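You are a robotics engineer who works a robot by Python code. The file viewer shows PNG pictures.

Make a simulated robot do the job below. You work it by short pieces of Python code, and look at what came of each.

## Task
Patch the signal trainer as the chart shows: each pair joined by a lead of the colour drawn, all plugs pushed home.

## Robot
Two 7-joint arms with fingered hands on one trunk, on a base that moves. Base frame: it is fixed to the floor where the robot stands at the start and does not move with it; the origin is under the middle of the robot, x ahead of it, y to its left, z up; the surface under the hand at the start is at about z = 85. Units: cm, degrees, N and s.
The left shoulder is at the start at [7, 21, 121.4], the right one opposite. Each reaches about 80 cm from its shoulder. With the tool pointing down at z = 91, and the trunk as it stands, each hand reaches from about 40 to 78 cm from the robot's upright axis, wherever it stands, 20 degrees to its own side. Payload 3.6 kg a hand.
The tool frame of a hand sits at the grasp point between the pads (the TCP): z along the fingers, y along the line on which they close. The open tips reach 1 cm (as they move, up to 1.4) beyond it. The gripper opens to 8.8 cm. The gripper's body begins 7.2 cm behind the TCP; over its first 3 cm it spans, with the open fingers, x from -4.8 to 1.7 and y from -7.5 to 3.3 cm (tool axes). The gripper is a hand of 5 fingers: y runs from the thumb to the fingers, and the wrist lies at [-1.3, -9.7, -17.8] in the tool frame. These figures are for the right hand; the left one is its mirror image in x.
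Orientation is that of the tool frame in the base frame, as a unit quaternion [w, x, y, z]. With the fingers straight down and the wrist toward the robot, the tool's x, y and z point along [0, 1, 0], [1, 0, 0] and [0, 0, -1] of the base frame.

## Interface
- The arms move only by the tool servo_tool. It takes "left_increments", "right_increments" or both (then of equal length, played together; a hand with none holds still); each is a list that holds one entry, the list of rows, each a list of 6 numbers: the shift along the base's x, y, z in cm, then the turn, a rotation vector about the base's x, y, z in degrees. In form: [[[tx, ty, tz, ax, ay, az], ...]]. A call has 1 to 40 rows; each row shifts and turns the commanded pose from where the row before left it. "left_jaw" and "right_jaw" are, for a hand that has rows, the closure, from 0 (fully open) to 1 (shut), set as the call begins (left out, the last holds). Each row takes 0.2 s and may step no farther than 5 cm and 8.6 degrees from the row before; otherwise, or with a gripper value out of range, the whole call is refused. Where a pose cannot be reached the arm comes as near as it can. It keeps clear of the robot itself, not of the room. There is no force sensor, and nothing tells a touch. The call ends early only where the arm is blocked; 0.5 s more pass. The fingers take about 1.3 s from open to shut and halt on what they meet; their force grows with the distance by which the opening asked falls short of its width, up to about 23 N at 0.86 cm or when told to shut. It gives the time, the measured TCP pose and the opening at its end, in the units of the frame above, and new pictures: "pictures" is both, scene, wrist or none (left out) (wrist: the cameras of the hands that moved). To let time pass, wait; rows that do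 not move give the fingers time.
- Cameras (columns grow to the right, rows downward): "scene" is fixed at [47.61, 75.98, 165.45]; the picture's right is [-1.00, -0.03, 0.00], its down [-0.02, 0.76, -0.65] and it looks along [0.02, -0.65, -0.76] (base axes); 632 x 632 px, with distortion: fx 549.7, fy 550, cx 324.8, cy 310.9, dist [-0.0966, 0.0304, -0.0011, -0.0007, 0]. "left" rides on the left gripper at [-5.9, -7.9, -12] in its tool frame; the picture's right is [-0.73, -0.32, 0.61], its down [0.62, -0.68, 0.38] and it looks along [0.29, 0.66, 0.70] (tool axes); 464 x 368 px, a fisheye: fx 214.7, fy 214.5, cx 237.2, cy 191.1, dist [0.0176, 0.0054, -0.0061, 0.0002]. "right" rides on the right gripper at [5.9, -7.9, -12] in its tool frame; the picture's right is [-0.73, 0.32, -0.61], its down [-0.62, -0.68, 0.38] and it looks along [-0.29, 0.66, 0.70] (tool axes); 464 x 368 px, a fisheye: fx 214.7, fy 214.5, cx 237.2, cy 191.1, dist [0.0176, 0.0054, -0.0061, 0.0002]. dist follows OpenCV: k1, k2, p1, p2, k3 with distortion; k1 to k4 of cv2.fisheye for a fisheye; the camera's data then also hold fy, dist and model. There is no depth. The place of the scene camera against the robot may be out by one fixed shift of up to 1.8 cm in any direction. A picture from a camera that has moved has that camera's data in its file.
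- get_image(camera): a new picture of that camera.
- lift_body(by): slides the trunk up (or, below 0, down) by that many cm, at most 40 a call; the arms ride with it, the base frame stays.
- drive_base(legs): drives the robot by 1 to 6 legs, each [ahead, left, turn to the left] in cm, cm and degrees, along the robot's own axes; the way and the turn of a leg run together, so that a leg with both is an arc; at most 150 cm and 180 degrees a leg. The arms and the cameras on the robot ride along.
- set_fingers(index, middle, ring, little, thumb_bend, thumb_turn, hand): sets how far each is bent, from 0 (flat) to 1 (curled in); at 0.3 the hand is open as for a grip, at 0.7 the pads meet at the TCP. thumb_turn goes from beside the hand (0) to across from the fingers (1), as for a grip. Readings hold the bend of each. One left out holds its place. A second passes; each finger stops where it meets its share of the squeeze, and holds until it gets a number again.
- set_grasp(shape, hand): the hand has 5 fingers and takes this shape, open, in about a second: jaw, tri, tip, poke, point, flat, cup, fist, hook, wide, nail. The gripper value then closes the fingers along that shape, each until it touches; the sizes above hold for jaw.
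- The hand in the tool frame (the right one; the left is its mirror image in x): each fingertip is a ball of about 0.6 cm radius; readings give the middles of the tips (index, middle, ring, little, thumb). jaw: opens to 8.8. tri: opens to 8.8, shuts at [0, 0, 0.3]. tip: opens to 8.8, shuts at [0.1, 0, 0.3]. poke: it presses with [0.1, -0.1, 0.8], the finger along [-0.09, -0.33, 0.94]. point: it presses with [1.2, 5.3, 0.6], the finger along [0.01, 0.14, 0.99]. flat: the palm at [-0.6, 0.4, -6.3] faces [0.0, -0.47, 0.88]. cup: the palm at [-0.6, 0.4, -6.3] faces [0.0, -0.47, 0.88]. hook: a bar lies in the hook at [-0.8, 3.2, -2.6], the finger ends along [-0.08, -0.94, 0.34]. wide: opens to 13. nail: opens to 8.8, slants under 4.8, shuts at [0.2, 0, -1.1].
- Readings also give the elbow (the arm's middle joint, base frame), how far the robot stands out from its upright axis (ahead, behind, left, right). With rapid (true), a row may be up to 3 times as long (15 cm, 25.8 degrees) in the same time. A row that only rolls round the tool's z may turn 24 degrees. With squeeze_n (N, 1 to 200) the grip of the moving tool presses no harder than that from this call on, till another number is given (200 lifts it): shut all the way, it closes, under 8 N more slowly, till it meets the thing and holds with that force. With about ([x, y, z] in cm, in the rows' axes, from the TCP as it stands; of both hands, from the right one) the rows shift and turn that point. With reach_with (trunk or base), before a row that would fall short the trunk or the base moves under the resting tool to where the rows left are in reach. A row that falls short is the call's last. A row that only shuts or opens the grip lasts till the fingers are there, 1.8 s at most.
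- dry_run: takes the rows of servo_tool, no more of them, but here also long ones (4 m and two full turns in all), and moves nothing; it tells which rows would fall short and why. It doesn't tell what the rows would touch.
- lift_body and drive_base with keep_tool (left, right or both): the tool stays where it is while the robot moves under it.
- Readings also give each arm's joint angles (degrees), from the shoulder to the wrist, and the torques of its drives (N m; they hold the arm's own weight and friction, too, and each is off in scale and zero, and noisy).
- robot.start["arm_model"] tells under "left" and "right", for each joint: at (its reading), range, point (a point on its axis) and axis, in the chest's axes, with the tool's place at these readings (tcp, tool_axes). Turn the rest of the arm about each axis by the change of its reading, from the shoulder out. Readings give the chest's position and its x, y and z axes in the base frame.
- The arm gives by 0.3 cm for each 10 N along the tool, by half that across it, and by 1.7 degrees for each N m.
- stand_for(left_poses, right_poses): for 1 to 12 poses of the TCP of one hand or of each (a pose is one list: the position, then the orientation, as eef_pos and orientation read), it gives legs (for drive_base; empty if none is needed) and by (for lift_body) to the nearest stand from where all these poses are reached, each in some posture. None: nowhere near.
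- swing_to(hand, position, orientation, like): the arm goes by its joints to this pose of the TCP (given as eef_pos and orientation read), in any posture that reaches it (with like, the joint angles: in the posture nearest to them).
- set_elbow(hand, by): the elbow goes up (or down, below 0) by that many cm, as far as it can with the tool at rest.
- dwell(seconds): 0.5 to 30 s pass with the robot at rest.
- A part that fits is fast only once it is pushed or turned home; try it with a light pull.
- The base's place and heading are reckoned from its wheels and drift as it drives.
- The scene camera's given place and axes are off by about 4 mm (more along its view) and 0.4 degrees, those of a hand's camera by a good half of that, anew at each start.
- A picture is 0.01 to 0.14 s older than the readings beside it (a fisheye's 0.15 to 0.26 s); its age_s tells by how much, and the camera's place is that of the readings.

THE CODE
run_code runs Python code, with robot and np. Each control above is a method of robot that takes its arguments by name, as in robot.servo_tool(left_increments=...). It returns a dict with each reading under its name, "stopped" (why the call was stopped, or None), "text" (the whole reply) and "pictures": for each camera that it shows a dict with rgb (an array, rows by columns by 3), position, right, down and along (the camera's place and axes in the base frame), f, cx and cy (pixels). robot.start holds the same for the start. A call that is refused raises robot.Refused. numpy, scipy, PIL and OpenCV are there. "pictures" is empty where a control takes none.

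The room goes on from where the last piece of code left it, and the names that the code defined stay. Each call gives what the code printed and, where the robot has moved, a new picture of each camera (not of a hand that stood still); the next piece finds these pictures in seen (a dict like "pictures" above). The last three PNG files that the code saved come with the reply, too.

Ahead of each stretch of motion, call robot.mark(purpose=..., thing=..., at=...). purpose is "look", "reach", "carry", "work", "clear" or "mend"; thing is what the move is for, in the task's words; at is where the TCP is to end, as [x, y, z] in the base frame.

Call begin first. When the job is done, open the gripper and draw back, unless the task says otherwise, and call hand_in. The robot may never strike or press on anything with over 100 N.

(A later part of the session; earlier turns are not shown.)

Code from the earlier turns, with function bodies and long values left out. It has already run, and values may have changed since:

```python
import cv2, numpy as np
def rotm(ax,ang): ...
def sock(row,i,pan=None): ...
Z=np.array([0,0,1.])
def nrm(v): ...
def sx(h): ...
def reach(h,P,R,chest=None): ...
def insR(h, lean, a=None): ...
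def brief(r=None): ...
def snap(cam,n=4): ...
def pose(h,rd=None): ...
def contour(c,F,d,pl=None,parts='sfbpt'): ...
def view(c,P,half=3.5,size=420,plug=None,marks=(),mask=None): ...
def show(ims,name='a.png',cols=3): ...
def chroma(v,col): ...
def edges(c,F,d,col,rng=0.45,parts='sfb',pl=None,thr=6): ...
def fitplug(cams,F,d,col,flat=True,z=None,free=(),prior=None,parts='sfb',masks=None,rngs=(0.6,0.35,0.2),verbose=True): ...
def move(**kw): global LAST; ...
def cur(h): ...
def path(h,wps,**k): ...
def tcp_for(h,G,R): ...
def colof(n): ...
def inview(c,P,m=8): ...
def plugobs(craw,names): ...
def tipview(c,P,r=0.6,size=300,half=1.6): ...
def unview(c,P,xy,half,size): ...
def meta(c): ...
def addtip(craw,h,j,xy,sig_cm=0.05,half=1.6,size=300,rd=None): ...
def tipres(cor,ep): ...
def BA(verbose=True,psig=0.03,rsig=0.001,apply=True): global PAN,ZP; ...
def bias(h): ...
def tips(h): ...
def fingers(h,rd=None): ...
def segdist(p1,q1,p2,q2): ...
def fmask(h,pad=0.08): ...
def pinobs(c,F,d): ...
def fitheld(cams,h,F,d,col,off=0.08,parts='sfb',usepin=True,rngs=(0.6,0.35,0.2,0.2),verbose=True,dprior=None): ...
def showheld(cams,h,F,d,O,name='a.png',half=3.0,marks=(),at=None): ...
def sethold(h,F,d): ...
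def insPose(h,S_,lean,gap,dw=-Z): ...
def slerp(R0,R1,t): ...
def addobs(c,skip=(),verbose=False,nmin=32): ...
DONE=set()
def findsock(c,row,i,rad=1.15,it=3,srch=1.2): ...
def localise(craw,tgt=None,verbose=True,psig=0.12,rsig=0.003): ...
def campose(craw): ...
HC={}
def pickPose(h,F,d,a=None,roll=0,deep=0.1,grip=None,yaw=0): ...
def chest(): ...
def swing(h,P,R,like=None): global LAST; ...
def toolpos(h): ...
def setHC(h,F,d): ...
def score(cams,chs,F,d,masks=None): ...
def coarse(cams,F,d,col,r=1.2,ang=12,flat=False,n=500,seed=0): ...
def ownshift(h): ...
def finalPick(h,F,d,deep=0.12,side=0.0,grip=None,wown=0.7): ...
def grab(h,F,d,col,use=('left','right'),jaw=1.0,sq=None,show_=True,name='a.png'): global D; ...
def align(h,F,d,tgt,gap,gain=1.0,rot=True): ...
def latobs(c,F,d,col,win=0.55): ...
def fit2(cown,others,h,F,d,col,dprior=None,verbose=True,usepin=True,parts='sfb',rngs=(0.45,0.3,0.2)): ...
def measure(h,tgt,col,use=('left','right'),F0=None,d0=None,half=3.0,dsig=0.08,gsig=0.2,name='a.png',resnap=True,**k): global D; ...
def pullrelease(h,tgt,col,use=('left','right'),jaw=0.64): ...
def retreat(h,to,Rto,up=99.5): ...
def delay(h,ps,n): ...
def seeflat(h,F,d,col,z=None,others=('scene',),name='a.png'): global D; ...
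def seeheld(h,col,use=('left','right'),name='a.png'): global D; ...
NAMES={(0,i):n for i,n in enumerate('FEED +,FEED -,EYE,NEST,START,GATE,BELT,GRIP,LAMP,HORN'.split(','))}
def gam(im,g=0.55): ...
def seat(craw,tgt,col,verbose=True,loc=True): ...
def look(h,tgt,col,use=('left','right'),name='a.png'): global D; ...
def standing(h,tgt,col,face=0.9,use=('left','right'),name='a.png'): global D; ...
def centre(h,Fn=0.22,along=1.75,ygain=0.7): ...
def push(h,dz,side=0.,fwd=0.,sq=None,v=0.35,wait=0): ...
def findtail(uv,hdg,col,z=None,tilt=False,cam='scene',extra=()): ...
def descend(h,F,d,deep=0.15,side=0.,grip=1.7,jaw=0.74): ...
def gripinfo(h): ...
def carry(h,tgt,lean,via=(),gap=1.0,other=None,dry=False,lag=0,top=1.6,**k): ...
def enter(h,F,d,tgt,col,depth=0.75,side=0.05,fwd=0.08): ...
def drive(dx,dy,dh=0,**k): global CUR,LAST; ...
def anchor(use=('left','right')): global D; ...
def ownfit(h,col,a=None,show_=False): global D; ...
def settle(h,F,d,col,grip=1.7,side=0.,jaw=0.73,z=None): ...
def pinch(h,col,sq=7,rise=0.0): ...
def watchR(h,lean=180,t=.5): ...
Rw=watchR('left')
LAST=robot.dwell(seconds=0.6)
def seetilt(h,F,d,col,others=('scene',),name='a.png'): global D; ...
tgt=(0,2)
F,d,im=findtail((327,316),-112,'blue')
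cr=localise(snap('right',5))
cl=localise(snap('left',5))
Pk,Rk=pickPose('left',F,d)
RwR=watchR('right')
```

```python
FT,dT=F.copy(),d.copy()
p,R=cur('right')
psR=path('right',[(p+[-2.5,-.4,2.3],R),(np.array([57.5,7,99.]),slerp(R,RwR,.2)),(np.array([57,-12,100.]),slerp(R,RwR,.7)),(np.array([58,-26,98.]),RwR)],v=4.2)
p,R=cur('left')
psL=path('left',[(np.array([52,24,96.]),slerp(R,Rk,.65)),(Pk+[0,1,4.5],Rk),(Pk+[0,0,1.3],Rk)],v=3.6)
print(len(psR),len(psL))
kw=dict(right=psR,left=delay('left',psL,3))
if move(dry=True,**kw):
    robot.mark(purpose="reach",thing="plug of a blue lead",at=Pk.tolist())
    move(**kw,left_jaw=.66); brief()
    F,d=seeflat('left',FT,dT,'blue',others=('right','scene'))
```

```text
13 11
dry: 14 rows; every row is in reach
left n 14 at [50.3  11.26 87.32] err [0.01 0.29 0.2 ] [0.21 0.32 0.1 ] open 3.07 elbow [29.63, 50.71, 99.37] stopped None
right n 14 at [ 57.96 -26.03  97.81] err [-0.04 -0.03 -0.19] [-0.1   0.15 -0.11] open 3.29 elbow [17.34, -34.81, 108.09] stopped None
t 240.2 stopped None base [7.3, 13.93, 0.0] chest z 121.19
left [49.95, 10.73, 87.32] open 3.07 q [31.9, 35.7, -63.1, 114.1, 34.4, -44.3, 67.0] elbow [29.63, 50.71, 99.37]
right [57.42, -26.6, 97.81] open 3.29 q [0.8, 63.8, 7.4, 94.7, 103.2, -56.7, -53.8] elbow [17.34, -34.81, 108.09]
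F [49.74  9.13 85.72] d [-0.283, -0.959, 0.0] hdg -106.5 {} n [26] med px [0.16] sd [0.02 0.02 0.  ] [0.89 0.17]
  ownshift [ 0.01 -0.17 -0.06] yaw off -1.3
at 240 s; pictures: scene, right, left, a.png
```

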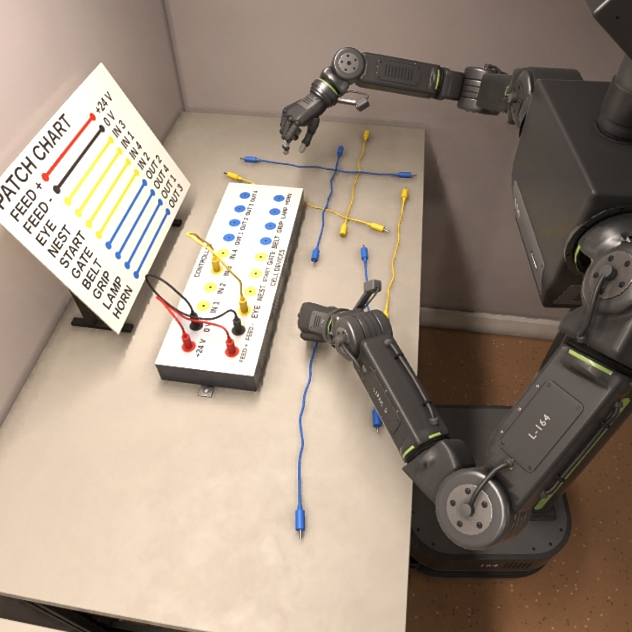

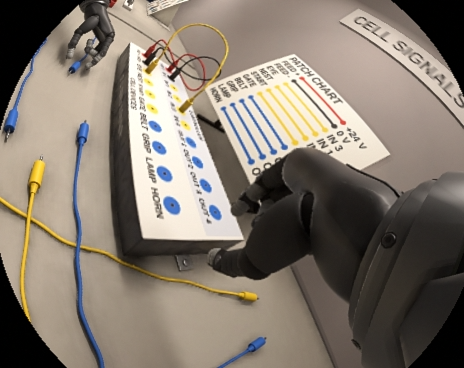

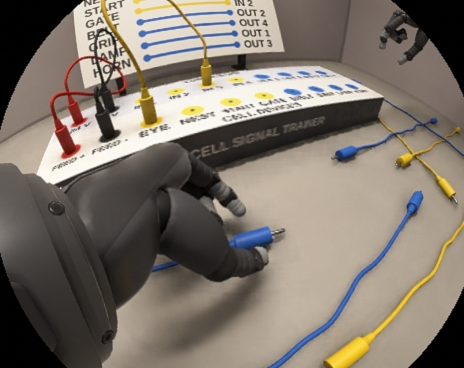

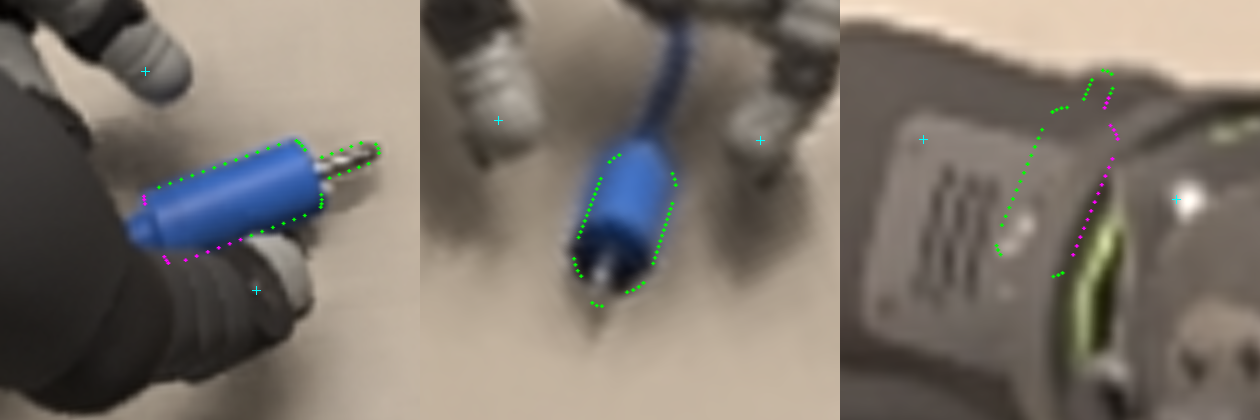

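```python
F,d=settle('left',F,d,'blue'); gripinfo('left'); print(tips('left')[:,2])
def fn(h):
    Ft,dt=HC[h]; return Ft@nrm(Z-dt*dt[2])
if 0.12<fn('left')<0.38: F,d=pinch('left','blue',sq=8)
```

```text
settle 0 to go [-0.05 -0.13 -1.27] rem 1.27
left n 4 at [50.27 11.02 86.01] err [0.03 0.18 0.04] [0.21 0.32 0.1 ] open 2.28 elbow [29.3, 50.52, 98.86] stopped None
  settle 1 to go [ 0.   -0.1  -0.18] rem 0.18
left n 1 at [50.29 10.99 85.99] err [0.05 0.25 0.21] [0.21 0.32 0.1 ] open 2.33 elbow [29.3, 50.52, 98.86] stopped None
  settle 2 to go [ 0.02 -0.12 -0.11] rem 0.11
  grip: tips [[0.11, 1.77, 0.37], [-0.03, -1.87, 0.35]] along 1.81 F.n 0.38 a 39.8 yaw -1.2 opening 2.33
[85.62 85.75]
left n 1 at [50.35 10.9  86.03] err [0.11 0.16 0.25] [0.13 0.08 0.12] open 0.42 elbow [29.09, 50.43, 99.02] stopped None
  grip: tips [[-0.14, 1.04, 0.32], [-0.12, -1.19, 0.27]] along 1.60 F.n 0.30 a 39.9 yaw -0.5 opening 0.42
at 243 s; pictures: scene, left, a.png
```

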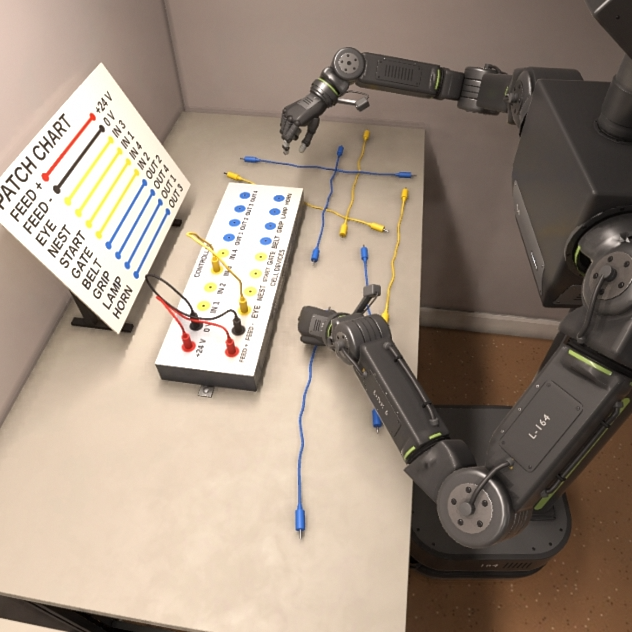

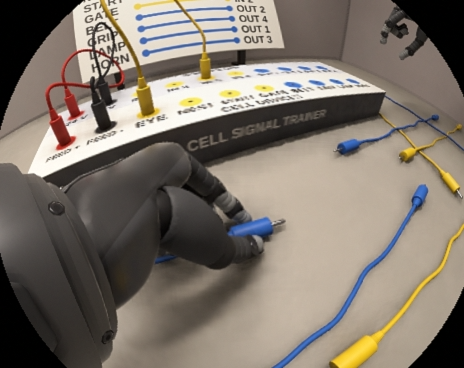

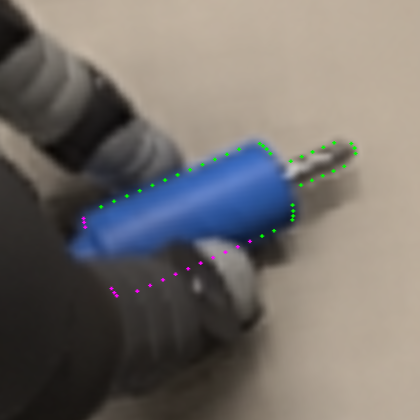

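```python
def lift(h,col,tgt,dxy=(0,0),use=('left','right')):
    p,R=cur(h)
    robot.mark(purpose="carry",thing="%s plug to %s"%(col,NAMES[tgt]),at=(sock(*tgt)+[0,0,4]).tolist())
    move(**{h:path(h,[(p+[0,0,1.2],R),(p+[dxy[0],dxy[1],4.5],R)],v=1.0)})
    return seeheld(h,col,use)
tgt=(0,6)
F,d=lift('left','blue',tgt,(0.3,-1))
```

```text
left n 7 at [50.6   9.77 90.26] err [ 0.06  0.04 -0.02] [0.19 0.12 0.  ] open 0.86 elbow [30.82, 49.81, 99.73] stopped None
  F [49.89  8.24 90.03] cam-tool [-1.31 -0.13  1.35] [-0.799, -0.063, 0.598]
  grip: tips [[-0.07, 0.93, 0.4], [0.06, -1.19, 0.22]] along 1.67 F.n 0.29 a 36.7 yaw -3.6 opening 0.86
at 245 s; pictures: scene, left, a.png
```

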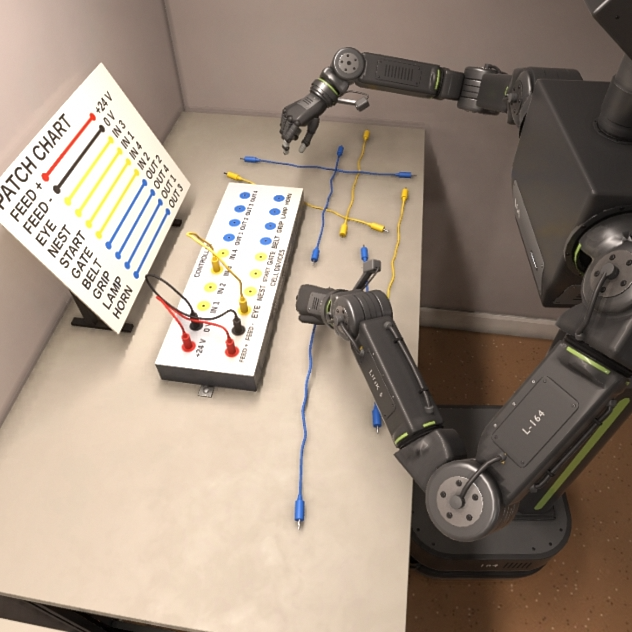

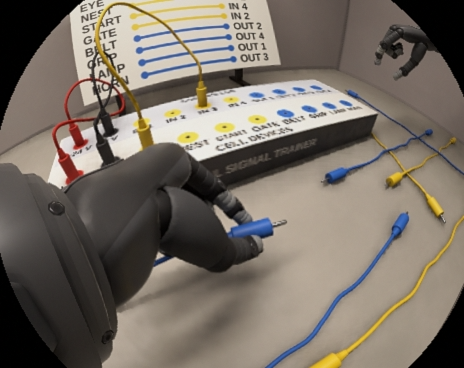

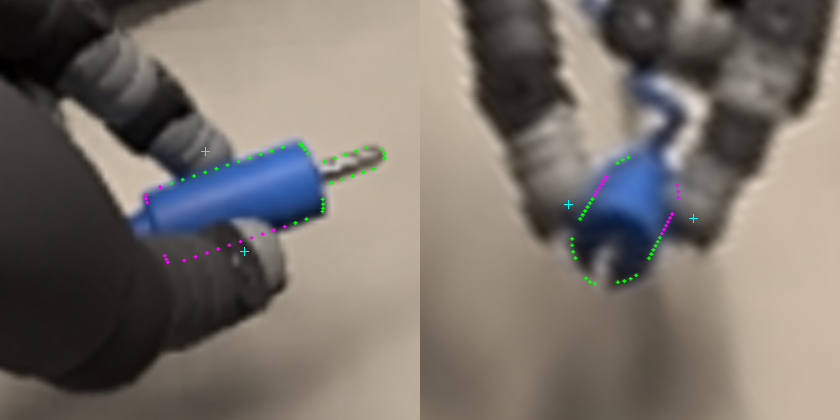

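```python
if carry('left',tgt,180,via=[((53,3,95),.35),((58.5,-3.5,98),.8)],v=2.8,w=6.5):
    F,d=measure('left',tgt,'blue')
```

```text
dry: 20 rows; every row is in reach
left n 20 at [62.44 -5.63 94.06] err [ 0.08  0.15 -0.07] [-0.08  0.15  0.03] open 0.67 elbow [43.16, 32.18, 110.59] stopped None
  q [70.8, 0.2, -97.2, 83.7, 9.5, -45.2, 13.4]
  own n 15 med 0.16 sd [0.02 0.02 0.03] [0.91 1.4 ]
    left p0.3:-0.02 p0.4:+0.00 p0.6:-0.02 p0.7:+0.30 p0.9:-0.01 p1.0:+0.01 p1.2:+0.01
    right b-0.3:-0.01 b-0.1:-0.01 p0.5:+0.01 p0.6:-0.00 p0.8:+0.00 p0.9:-0.00 p1.1:-0.01 p1.2:+0.00
  cam-tool [-1.36 -0.04  1.34] [-0.827, 0.006, 0.562] | TIP-SOCKET [-0.07 -0.19  1.16] face 2.56 tilt [-2.48 -4.1 ]
  grip: tips [[-0.05, 1.01, 0.42], [-0.14, -1.16, 0.18]] along 1.63 F.n 0.35 a 34.2 yaw 0.3 opening 0.67
at 249 s; pictures: scene, left, a.png
```

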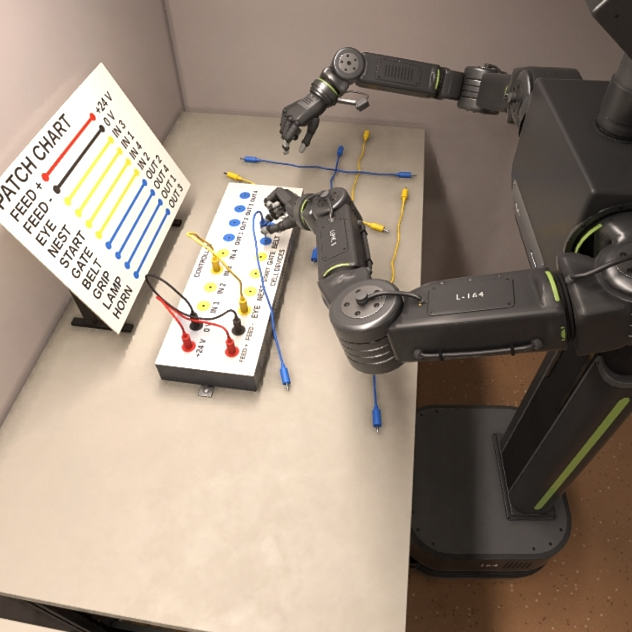

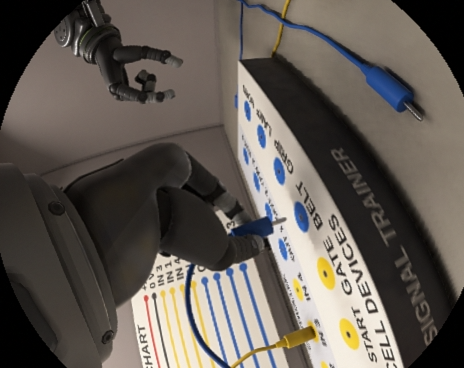

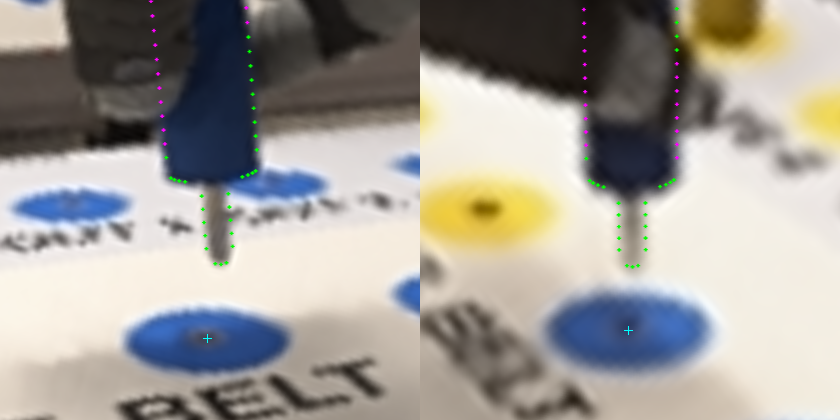

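```python
move(left=path('left',[align('left',F,d,tgt,0.35,.85)],v=.4,w=3))
F,d=measure('left',tgt,'blue',dsig=.04,gsig=.08)
```

```text
left n 4 at [62.4  -5.58 93.4 ] err [0.09 0.21 0.08] [-0.14  0.29  0.01] open 0.67 elbow [43.29, 31.48, 110.9] stopped None
  own n 20 med 0.19 sd [0.02 0.01 0.02] [0.71 1.16]
    left p0.3:-0.00 p0.4:-0.01 p0.6:+0.00 p0.7:-0.00 p0.9:-0.01 p1.0:+0.00 p1.2:+0.00
    right p0.5:+0.01 p0.7:-0.00 p0.8:-0.01 p1.0:-0.01 p1.1:+0.00 p1.3:+0.02
  cam-tool [-1.36 -0.05  1.32] [-0.83, 0.008, 0.558] | TIP-SOCKET [-0.05 -0.02  0.23] face 1.63 tilt [-0.89 -1.03]
  grip: tips [[-0.05, 1.01, 0.42], [-0.14, -1.16, 0.18]] along 1.61 F.n 0.34 a 33.9 yaw 0.4 opening 0.67
at 250 s; pictures: scene, left, a.png
```

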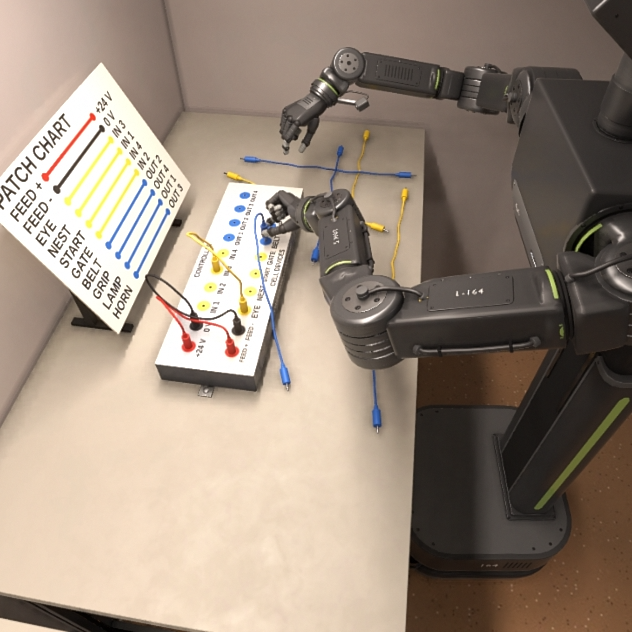

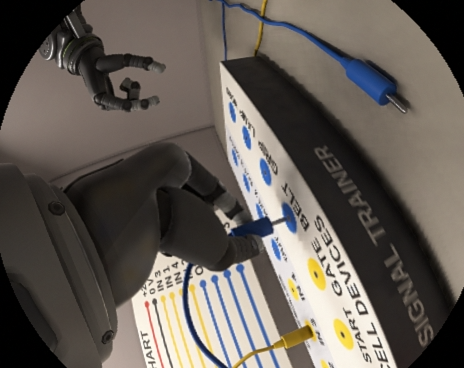

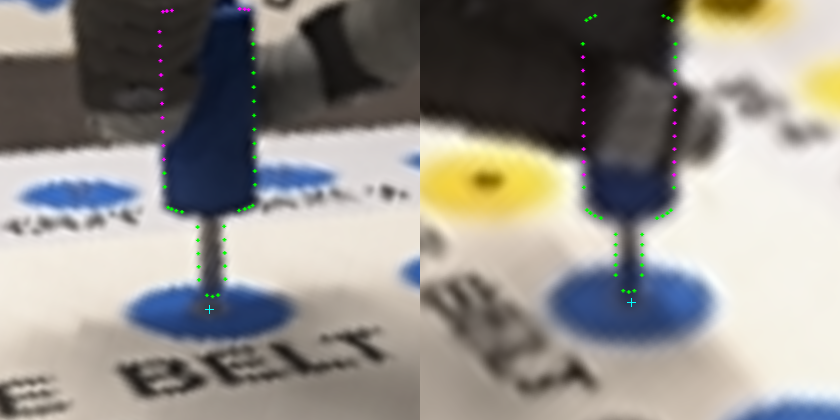

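```python
enter('left',F,d,tgt,'blue',depth=0.85)
```

```text
torques before [9.04, -3.14, 5.13, 1.64] tool [-0.34 -0.05  3.5 ]
left n 5 at [62.47 -5.53 92.34] err [0.03 0.19 0.1 ] [-0.13  0.13  0.01] open 0.67 elbow [42.95, 31.34, 110.05] stopped None
  gap by top rim [(-0.5, 0.56, 0), (0.5, 0.66, 19)] view hdg -28
  gap by top rim [(-0.5, -0.2, 0), (0.5, 1.3, 17)] view hdg 53
  tips [[-0.23, 0.88, 0.43], [0.02, -1.09, 0.22]] torques [7.71, -1.49, 3.91, 1.0] tips-socket [[0.03, -0.84, 2.03], [-0.09, 1.12, 2.35]] tool [-0.24  0.03  2.46]
at 252 s; pictures: scene, left, a.png
```

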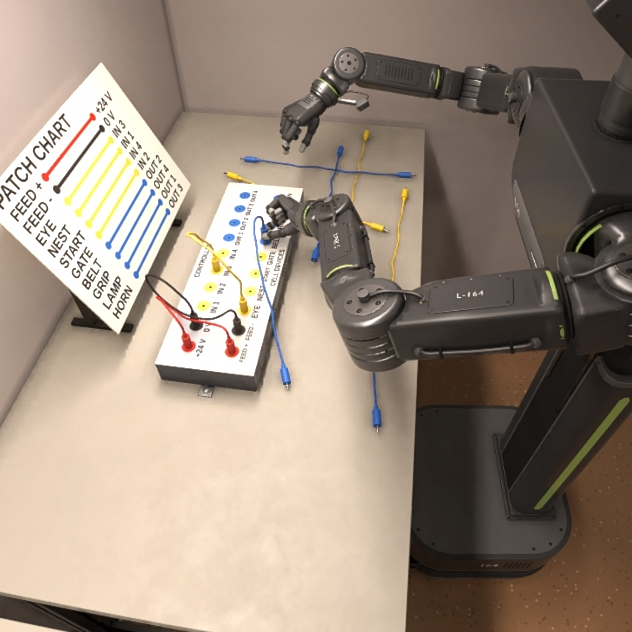

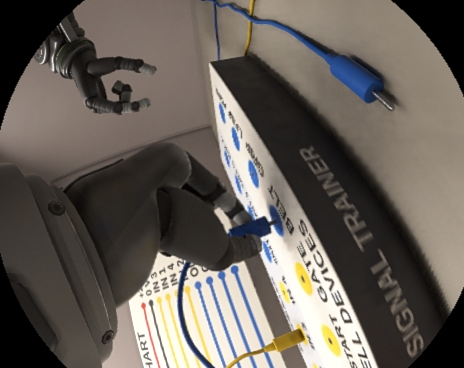

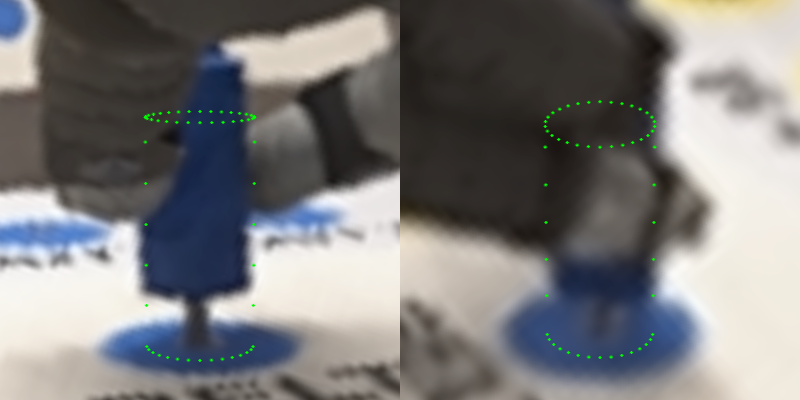

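```python
push('left',1.3,0.02,0.14,sq=200,wait=1)
look('left',tgt,'blue')
```

```text
left n 7 at [62.49 -5.59 91.55] err [-0.09  0.1   0.61] [-0.28 -0.07  0.05] open 0.47 elbow [42.1, 31.54, 108.35] stopped None
  gap by top rim [(-0.5, -0.24, 0), (0.5, -0.02, 30)] view hdg -28
  gap by top rim [(-0.5, 0.54, 2), (0.5, 1.26, 7)] view hdg 53
  tips [[-0.06, 0.95, 0.47], [0.28, -0.97, 0.19]] torques [4.12, 0.72, -0.15, -1.89] tips-socket [[0.14, -1.0, 1.27], [0.01, 0.92, 1.69]] tool [-0.26 -0.06  1.58]
at 254 s; pictures: scene, left, a.png
```

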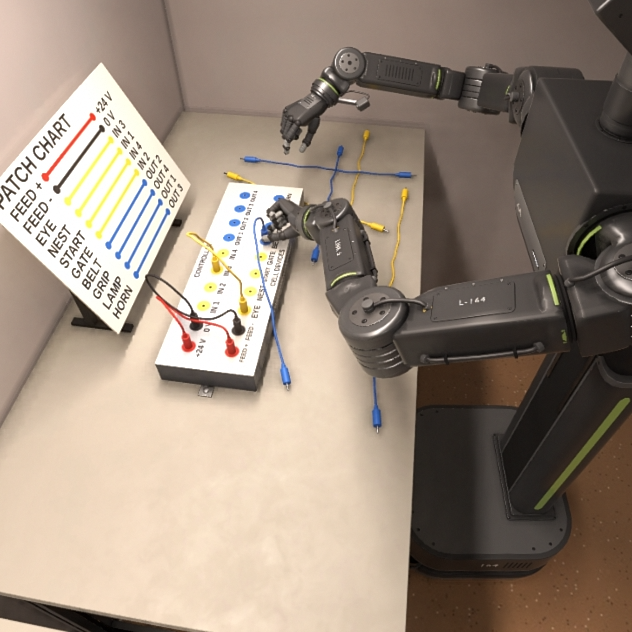

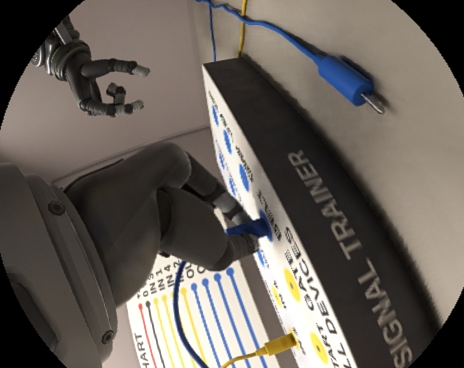

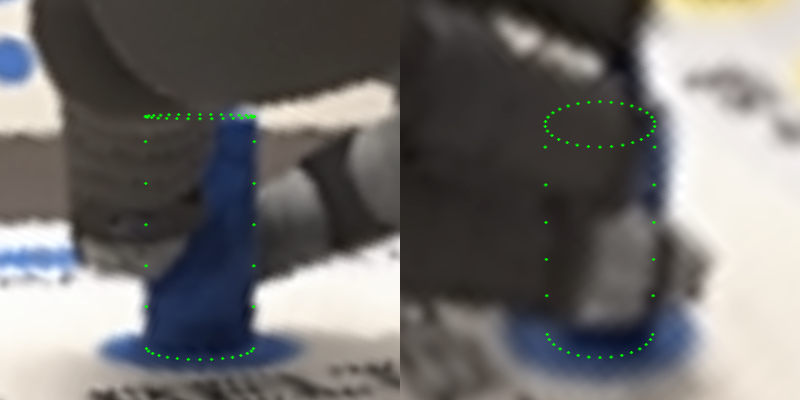

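```python
pullrelease('left',tgt,'blue'); DONE.add(tgt)
F,d,im=findtail((285,377),108,'blue')
cr=localise(snap('right',5)); cs=localise(snap('scene',3))
show([im,view(cr,F-1.3*d,4,400,plug=(F,d)),view(cs,F-6*d,10,400)],'b.png')
```

```text
left n 4 at [62.48 -5.49 91.82] err [-0.06  0.13 -0.07] [-0.08  0.29 -0.1 ] open 0.49 elbow [42.37, 31.54, 108.82] stopped None
 pull torques [10.09, -1.41, 5.62, 0.58]
left n 1 at [62.66 -5.44 91.8 ] err [ 0.12  0.18 -0.09] [-0.03  0.19  0.06] open 3.14 elbow [42.37, 31.54, 108.82] stopped None
  gap by top rim [(-0.5, 0.0, 25), (0.5, -0.02, 33)] view hdg -29
  gap by top rim [(-0.5, 0.06, 0), (0.5, 0.64, 0)] view hdg 53
  tips [[0.03, 2.19, 0.27], [0.04, -2.33, 0.34]] torques [9.23, -3.22, 5.02, 2.39] tips-socket [[0.33, -2.08, 1.85], [0.19, 2.44, 1.8]] tool [-0.01  0.1   1.97]
F [56.56 24.88 85.72] d [-0.234, 0.972, 0.0] hdg 103.6 {} n [38] med px [0.11] sd [0.03 0.03 0.  ] [1.04 0.17]
right 8 sockets; own [ 0.02 -0.01 -0.11] [ 0.11 -0.04 -0.03] rms 0.05 target []
scene 10 sockets; own [-0.16  0.18  0.09] [0.1  0.07 0.02] rms 0.08 target []
at 257 s; pictures: scene, left, a.png, b.png
```

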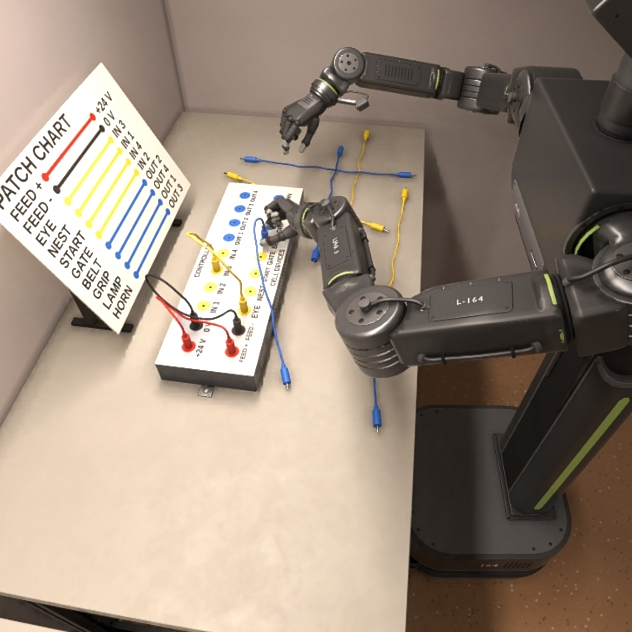

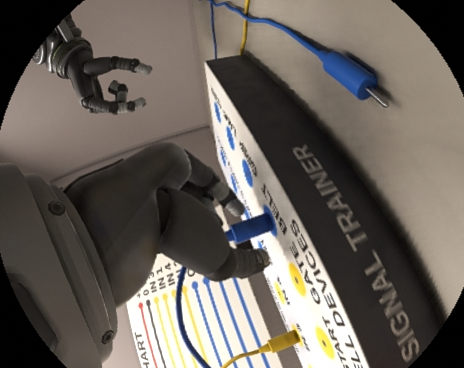

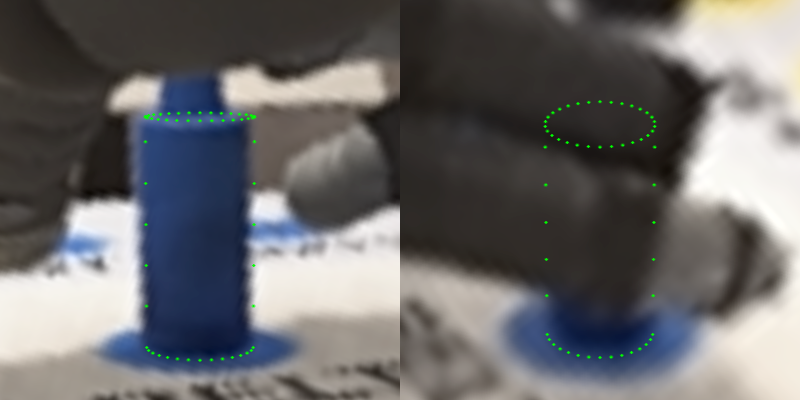

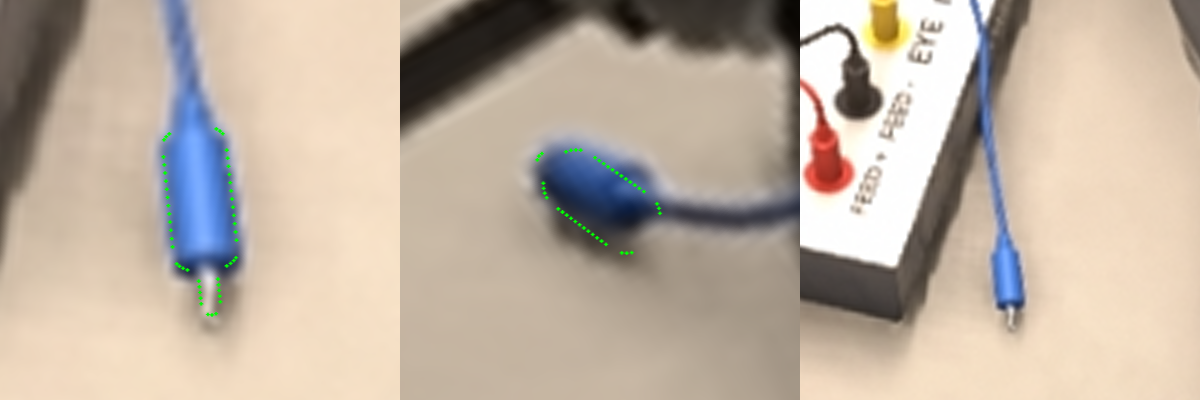

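```python
SPH=np.array([(0.6,2.4,-5.1,1.1),(-0.9,2.4,-5.1,1.1),(-2.3,2.3,-5.3,1.1),(-3.7,2.0,-5.8,1.1),(-0.9,1.1,-2.0,.9),(-2.3,1.0,-2.4,.85),(-3.5,.9,-3.2,.8),(-.8,-.7,-2.5,.7),(-2.2,-.8,-3.1,.7),(-3.3,-.7,-3.8,.65),
 (0.6,3.1,-1.8,.85),(0,1.9,.3,.6),(0,-1.9,.3,.6),(0,-3.2,-1.8,.9),(0,-3.9,-4.5,1.2),(0,-3,-8,1.8),(-3.2,0,-7.5,1.6),(0,0,-7.5,1.7),(-3.2,-3,-9,1.6),(-3.2,-6,-10.5,1.6),(0,-6,-10.5,1.7),(-1.3,-7,-13.5,3.6),(-1.3,-9.7,-17.8,4.5),(5.9,-7.9,-12,1.8)])
SN='mI mM mR mL pM pR pL dM dR dL pI tI tT iT mT cT pa1 pa2 pa3 pa4 pa5 cuff wrist cam'.split()
def spheres(h,P,R): return P+(SPH[:,:3]*[sx(h),1,1])@R.T
def clear(h,P,R,plugs=None):
    X=spheres(h,P,R); r=SPH[:,3]; q=(X-[67.2,.86,87.5])@rotm(Z,np.radians(-6.38)); e=np.abs(q)-[8.4,25,2.57]
    db=np.linalg.norm(np.maximum(e,0),axis=1)+np.minimum(e.max(1),0)-r; dt=X[:,2]-85.1-r; dt2=dt.copy(); dt2[11:13]=9
    o='panel %.2f %s | table %.2f %s tips %.2f %.2f'%(db.min(),SN[db.argmin()],dt2.min(),SN[dt2.argmin()],dt[11],dt[12]); best=(99,'')
    for t in (DONE if plugs is None else plugs):
        S_=sock(*t); z=np.clip(X[:,2],S_[2],S_[2]+3.6); dd=np.linalg.norm(np.c_[X[:,:2]-S_[:2],X[:,2]-z],axis=1)-r-.64
        if dd.min()<best[0]: best=(dd.min(),'%s-%s'%(SN[dd.argmin()],t))
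    return o+' | plug %.2f %s'%best
def overlay(c,h,n=500,half=9):
    P,R=pose(h); X=spheres(h,P,R); Pc=P+R@[0,0,-4]; im=gam(view(c,Pc,half,n),.6); C_=c['position'];a=nrm(Pc-C_);r_=nrm(np.cross(a,Z));dn=np.cross(a,r_);Dd=np.linalg.norm(Pc-C_);k=n/2/half
    for x,r in zip(X,SPH[:,3]):
        q=x-C_; s=Dd/(q@a); cv2.circle(im,(int(q@r_*s*k+n/2),int(q@dn*s*k+n/2)),int(r*s*k),(0,255,0),1,cv2.LINE_AA)
    return im
cl=localise(snap('left',5))
show([overlay(cl,'right'),overlay(cr,'left'),overlay(cs,'right')],'b.png')
F,d=fitplug([cs,cr],F,d,'blue',flat=False,prior=lambda F,d:[(F[2]-85.73)/.03],rngs=(.5,.3,.25)); print(np.degrees(np.arcsin(d[2])))
show([view(cs,F-1.3*d,4,400,plug=(F,d)),view(cr,F-1.3*d,4,400,plug=(F,d))])
FT,dT=F.copy(),d.copy()
for a,roll,yaw in [(38,0,0),(38,10,0),(38,10,-8),(38,10,-14),(34,10,-8),(34,14,-8)]:
    P,R=pickPose('right',F,d,a=a,roll=roll,yaw=yaw); print(a,roll,yaw,clear('right',P,R))
```

```text
left 4 sockets; own [-0.13 -0.06  0.1 ] [-0.07 -0.03 -0.02] rms 0.09 target []
F [56.53 25.08 85.88] d [-0.233, 0.962, -0.144] hdg 103.6 {} n [38, 38] med px [0.16, 0.09] sd [0.03 0.03 0.03] [1.01 1.24]
-8.254698161146012
38 0 0 panel -0.88 mL | table 1.26 pR tips 0.30 0.30 | plug 3.14 mL-(0, 1)
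38 10 0 panel -0.44 mL | table 1.27 iT tips 0.64 -0.01 | plug 3.55 mL-(0, 1)
38 10 -8 panel 0.56 mL | table 1.27 iT tips 0.64 -0.01 | plug 4.59 mL-(0, 1)
38 10 -14 panel 1.04 pI | table 1.27 iT tips 0.64 -0.01 | plug 5.18 pI-(0, 0)
34 10 -8 panel 0.70 mL | table 1.33 iT tips 0.64 -0.01 | plug 4.69 mL-(0, 1)
34 14 -8 panel 0.93 mL | table 1.10 iT tips 0.78 -0.13 | plug 4.91 mL-(0, 1)
at 257 s; pictures: b.png, a.png
```

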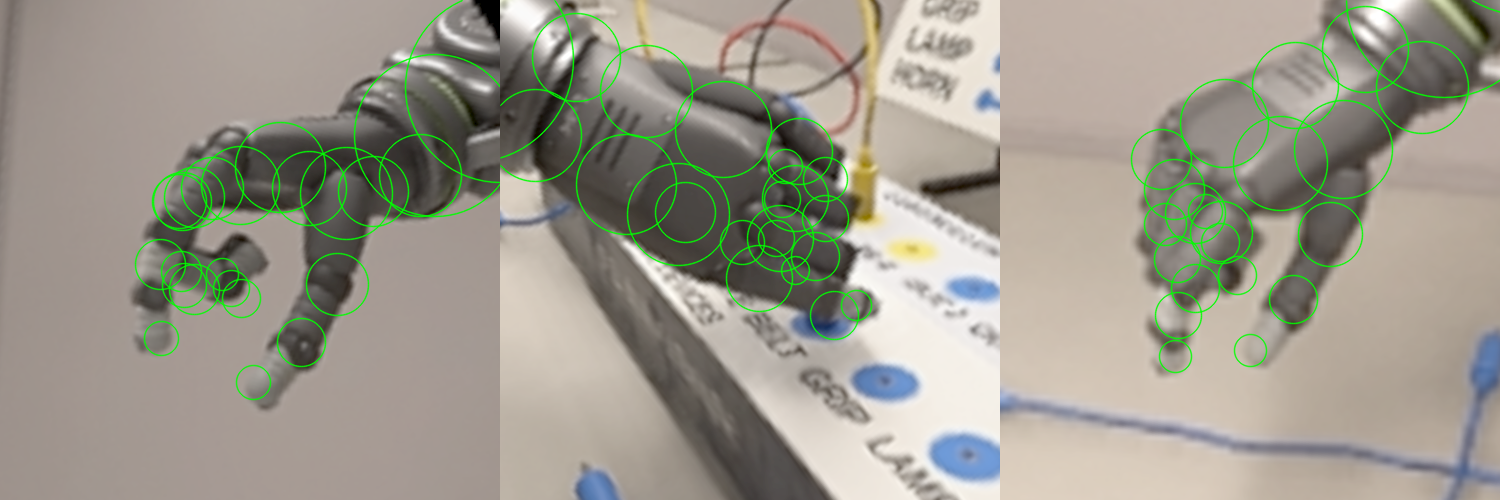

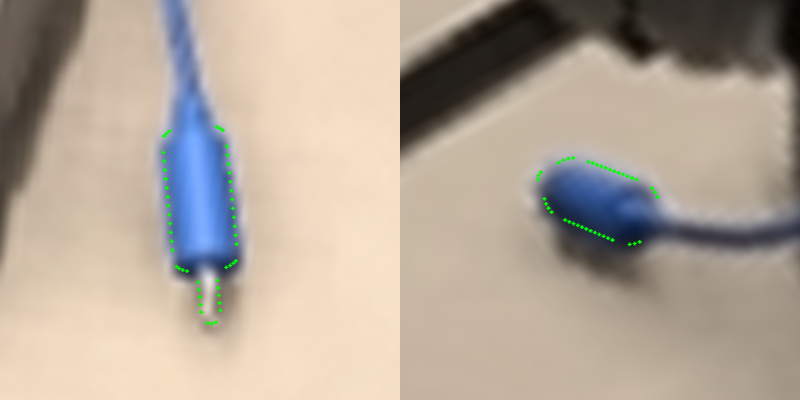

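```python
Pk,Rk=pickPose('right',FT,dT,a=37,roll=6,yaw=-10); print(clear('right',Pk,Rk))
p,R=cur('left')
psL=path('left',[(p+[-2.5,0,2.3],R),(np.array([55,-3,100.]),slerp(R,Rw,.15)),(np.array([54,16,105.]),slerp(R,Rw,.5)),(np.array([55,34,104.]),slerp(R,Rw,.85)),(np.array([55,46,101.]),Rw)],v=4.4)
p,R=cur('right')
psR=path('right',[(np.array([54,-8,100.]),slerp(R,Rk,.4)),(np.array([54.5,14,98.]),slerp(R,Rk,.9)),(Pk+[-.7,-.3,5.5],Rk),(Pk+[-.2,0,1.4],Rk)],v=4.2)
print(len(psL),len(psR))
kw=dict(left=psL,right=delay('right',psR,5))
def gapLR(kw):
    n=max(len(kw['left']),len(kw['right'])); o=[]
    for i in range(n):
        A=spheres('left',*kw['left'][min(i,len(kw['left'])-1)]); B=spheres('right',*kw['right'][min(i,len(kw['right'])-1)])
        o.append((np.linalg.norm(A[:,None]-B[None],axis=2)-SPH[:,3][:,None]-SPH[:,3][None]).min())
    return round(float(min(o)),1)
print('gap',gapLR(kw))
if move(dry=True,**kw) and gapLR(kw)>4:
    robot.mark(purpose="reach",thing="free plug of the blue lead",at=Pk.tolist())
    move(**kw,right_jaw=.69); brief()
    F,d=seetilt('right',FT,dT,'blue',('left','scene')); print(clear('right',*pose('right')))
```

```text
panel 0.66 mL | table 1.42 pR tips 0.51 0.12 | plug 4.69 mL-(0, 1)
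16 15
gap 14.1
dry: 20 rows; every row is in reach
left n 20 at [ 55.24  46.01 100.79] err [ 0.24  0.01 -0.21] [-0.26 -0.06  0.29] open 3.13 elbow [17.25, 65.93, 120.9] stopped None
right n 20 at [56.42 23.31 87.35] err [-0.08  0.13 -0.32] [-0.12  0.07  0.1 ] open 2.6 elbow [30.29, -12.17, 95.42] stopped None
t 262.3 stopped None base [7.3, 13.93, 0.0] chest z 121.2
left [55.06, 45.45, 100.79] open 3.13 q [60.2, 90.7, -73.1, 115.8, 114.0, -25.1, -40.7] elbow [17.25, 65.93, 120.9]
right [56.13, 22.75, 87.35] open 2.6 q [28.6, 13.9, -56.1, 103.5, 8.9, -61.6, 67.9] elbow [30.29, -12.17, 95.42]
  F [56.45 25.08 85.87] d [-0.256, 0.958, -0.126] hdg 104.9 dip -7.3 pin z 85.70 offs [[-0.03, -0.0, 0.06], [-0.04, 0.02, -0.07], [0.08, -0.02, 0.01]]
  ownshift [0.03 0.1  0.06] yaw off -11.0 a 34.1
panel 1.05 pI | table 2.50 pR tips 1.58 1.19 | plug 4.95 mL-(0, 1)
at 262 s; pictures: scene, right, left, a.png
```

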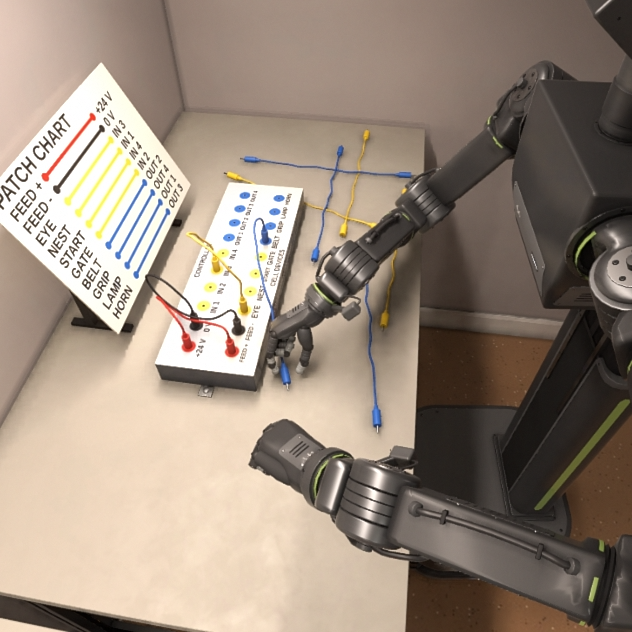

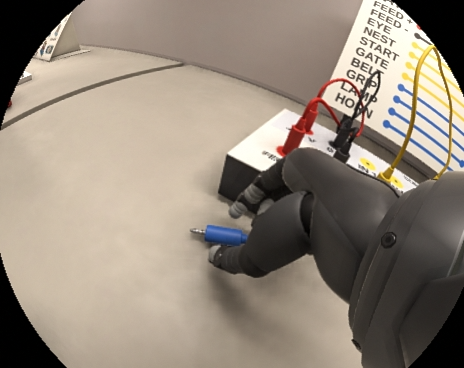

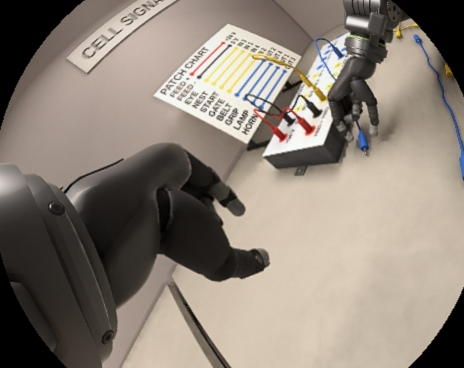

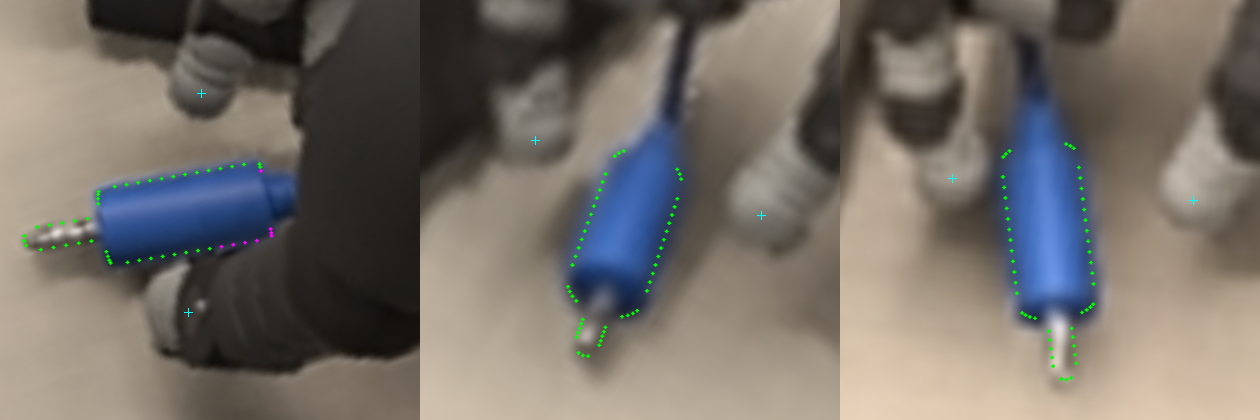

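```python
setHC('right',F,d); gripinfo('right')
P,R=centre('right',Fn=0.25,along=1.7,ygain=0.6); print(P-cur('right')[0],clear('right',P+bias('right'),R))
move(right=path('right',[(P,R)],v=0.5),right_jaw=.74)
F,d=seetilt('right',F,d,'blue',('left','scene')); setHC('right',F,d); gripinfo('right'); print(HC['right'],clear('right',*pose('right')))
```

```text
grip: tips [[0.09, 2.05, 0.46], [0.04, -1.95, 0.37]] along 1.52 F.n 1.38 a 34.1 yaw -11.0 opening 2.6
[ 0.51 -0.15 -1.06] panel 0.43 mL | table 1.43 pR tips 0.52 0.13 | plug 4.46 mL-(0, 1)
right n 4 at [57.04 23.09 86.38] err [ 0.03  0.06 -0.23] [-0.12  0.07  0.1 ] open 2.17 elbow [30.02, -12.04, 95.22] stopped None
  F [56.52 25.05 85.78] d [-0.25, 0.956, -0.153] hdg 104.7 dip -8.8 pin z 85.57 offs [[0.01, -0.03, 0.09], [-0.03, 0.05, -0.08], [0.02, -0.02, -0.01]]
  ownshift [0.03 0.   0.16] yaw off -10.8 a 35.7
  grip: tips [[0.15, 1.85, 0.35], [0.06, -1.82, 0.26]] along 1.86 F.n 0.42 a 35.6 yaw -10.8 opening 2.17
(array([ 1.41, -0.47,  1.57]), array([ 0.79, -0.19,  0.58])) panel 0.30 mL | table 1.53 pR tips 0.61 0.22 | plug 4.33 mL-(0, 1)
at 263 s; pictures: scene, right, a.png
```

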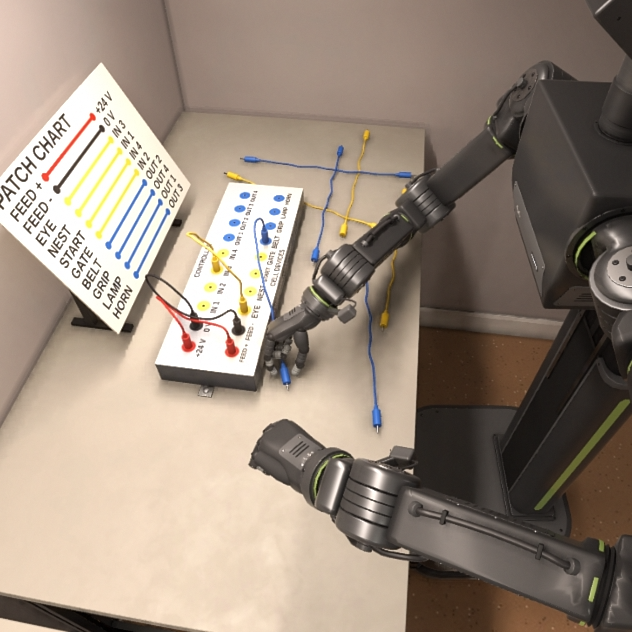

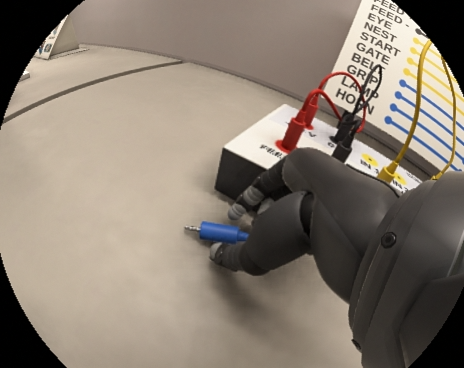

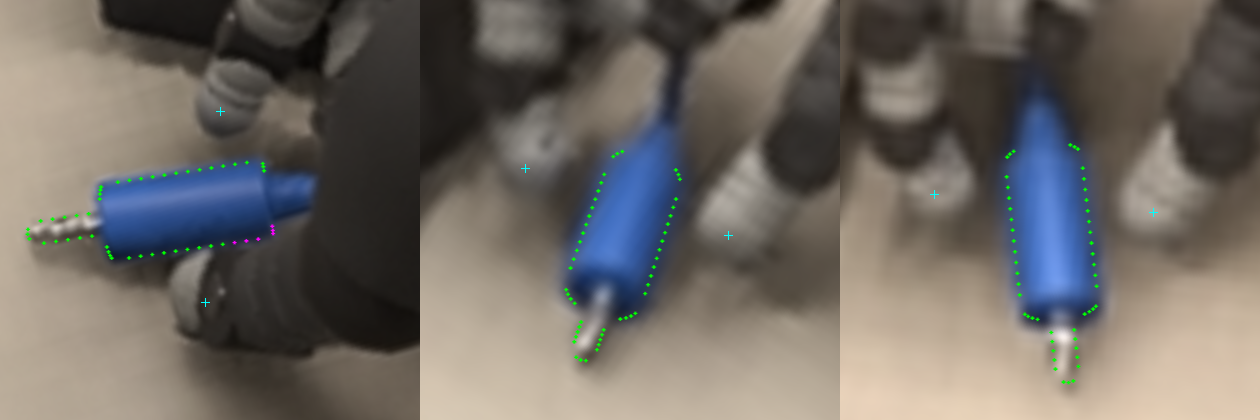

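```python
P,R=centre('right',Fn=0.22,along=1.72,ygain=1.2); print(P-cur('right')[0])
move(right=path('right',[(P,R)],v=0.4))
F,d=seetilt('right',F,d,'blue',('left','scene')); setHC('right',F,d); gripinfo('right')
if 0.1<fn('right')<0.38:
    p,R=cur('right'); move(right=[(p,R)],right_jaw=1.0,squeeze_n=8)
    F,d=seeheld('right','blue',('right','left','scene'))
```

```text
[-0.11  0.17 -0.23]
right n 1 at [57.02 23.26 86.26] err [ 0.12  0.07 -0.12] [0.03 0.07 0.11] open 2.18 elbow [30.28, -12.13, 95.42] stopped None
  F [56.44 25.09 85.9 ] d [-0.26, 0.96, -0.106] hdg 105.1 dip -6.1 pin z 85.75 offs [[-0.03, -0.05, 0.1], [-0.02, 0.06, -0.09], [0.05, -0.01, -0.01]]
  ownshift [-0.02 -0.07  0.04] yaw off -11.1 a 33.1
  grip: tips [[0.15, 1.85, 0.35], [0.06, -1.82, 0.26]] along 1.75 F.n 0.18 a 33.0 yaw -11.2 opening 2.18
right n 1 at [57.02 23.27 86.17] err [ 0.12  0.08 -0.21] [-0.12  0.07  0.1 ] open 1.02 elbow [30.01, -11.7, 95.41] stopped None
  F [56.44 25.16 85.83] cam-tool [ 1.52 -0.38  1.18] [0.825, -0.157, 0.543]
  grip: tips [[0.08, 0.96, 0.31], [0.18, -1.22, 0.18]] along 1.69 F.n 0.14 a 32.9 yaw -9.0 opening 1.02
at 266 s; pictures: scene, right, a.png
```

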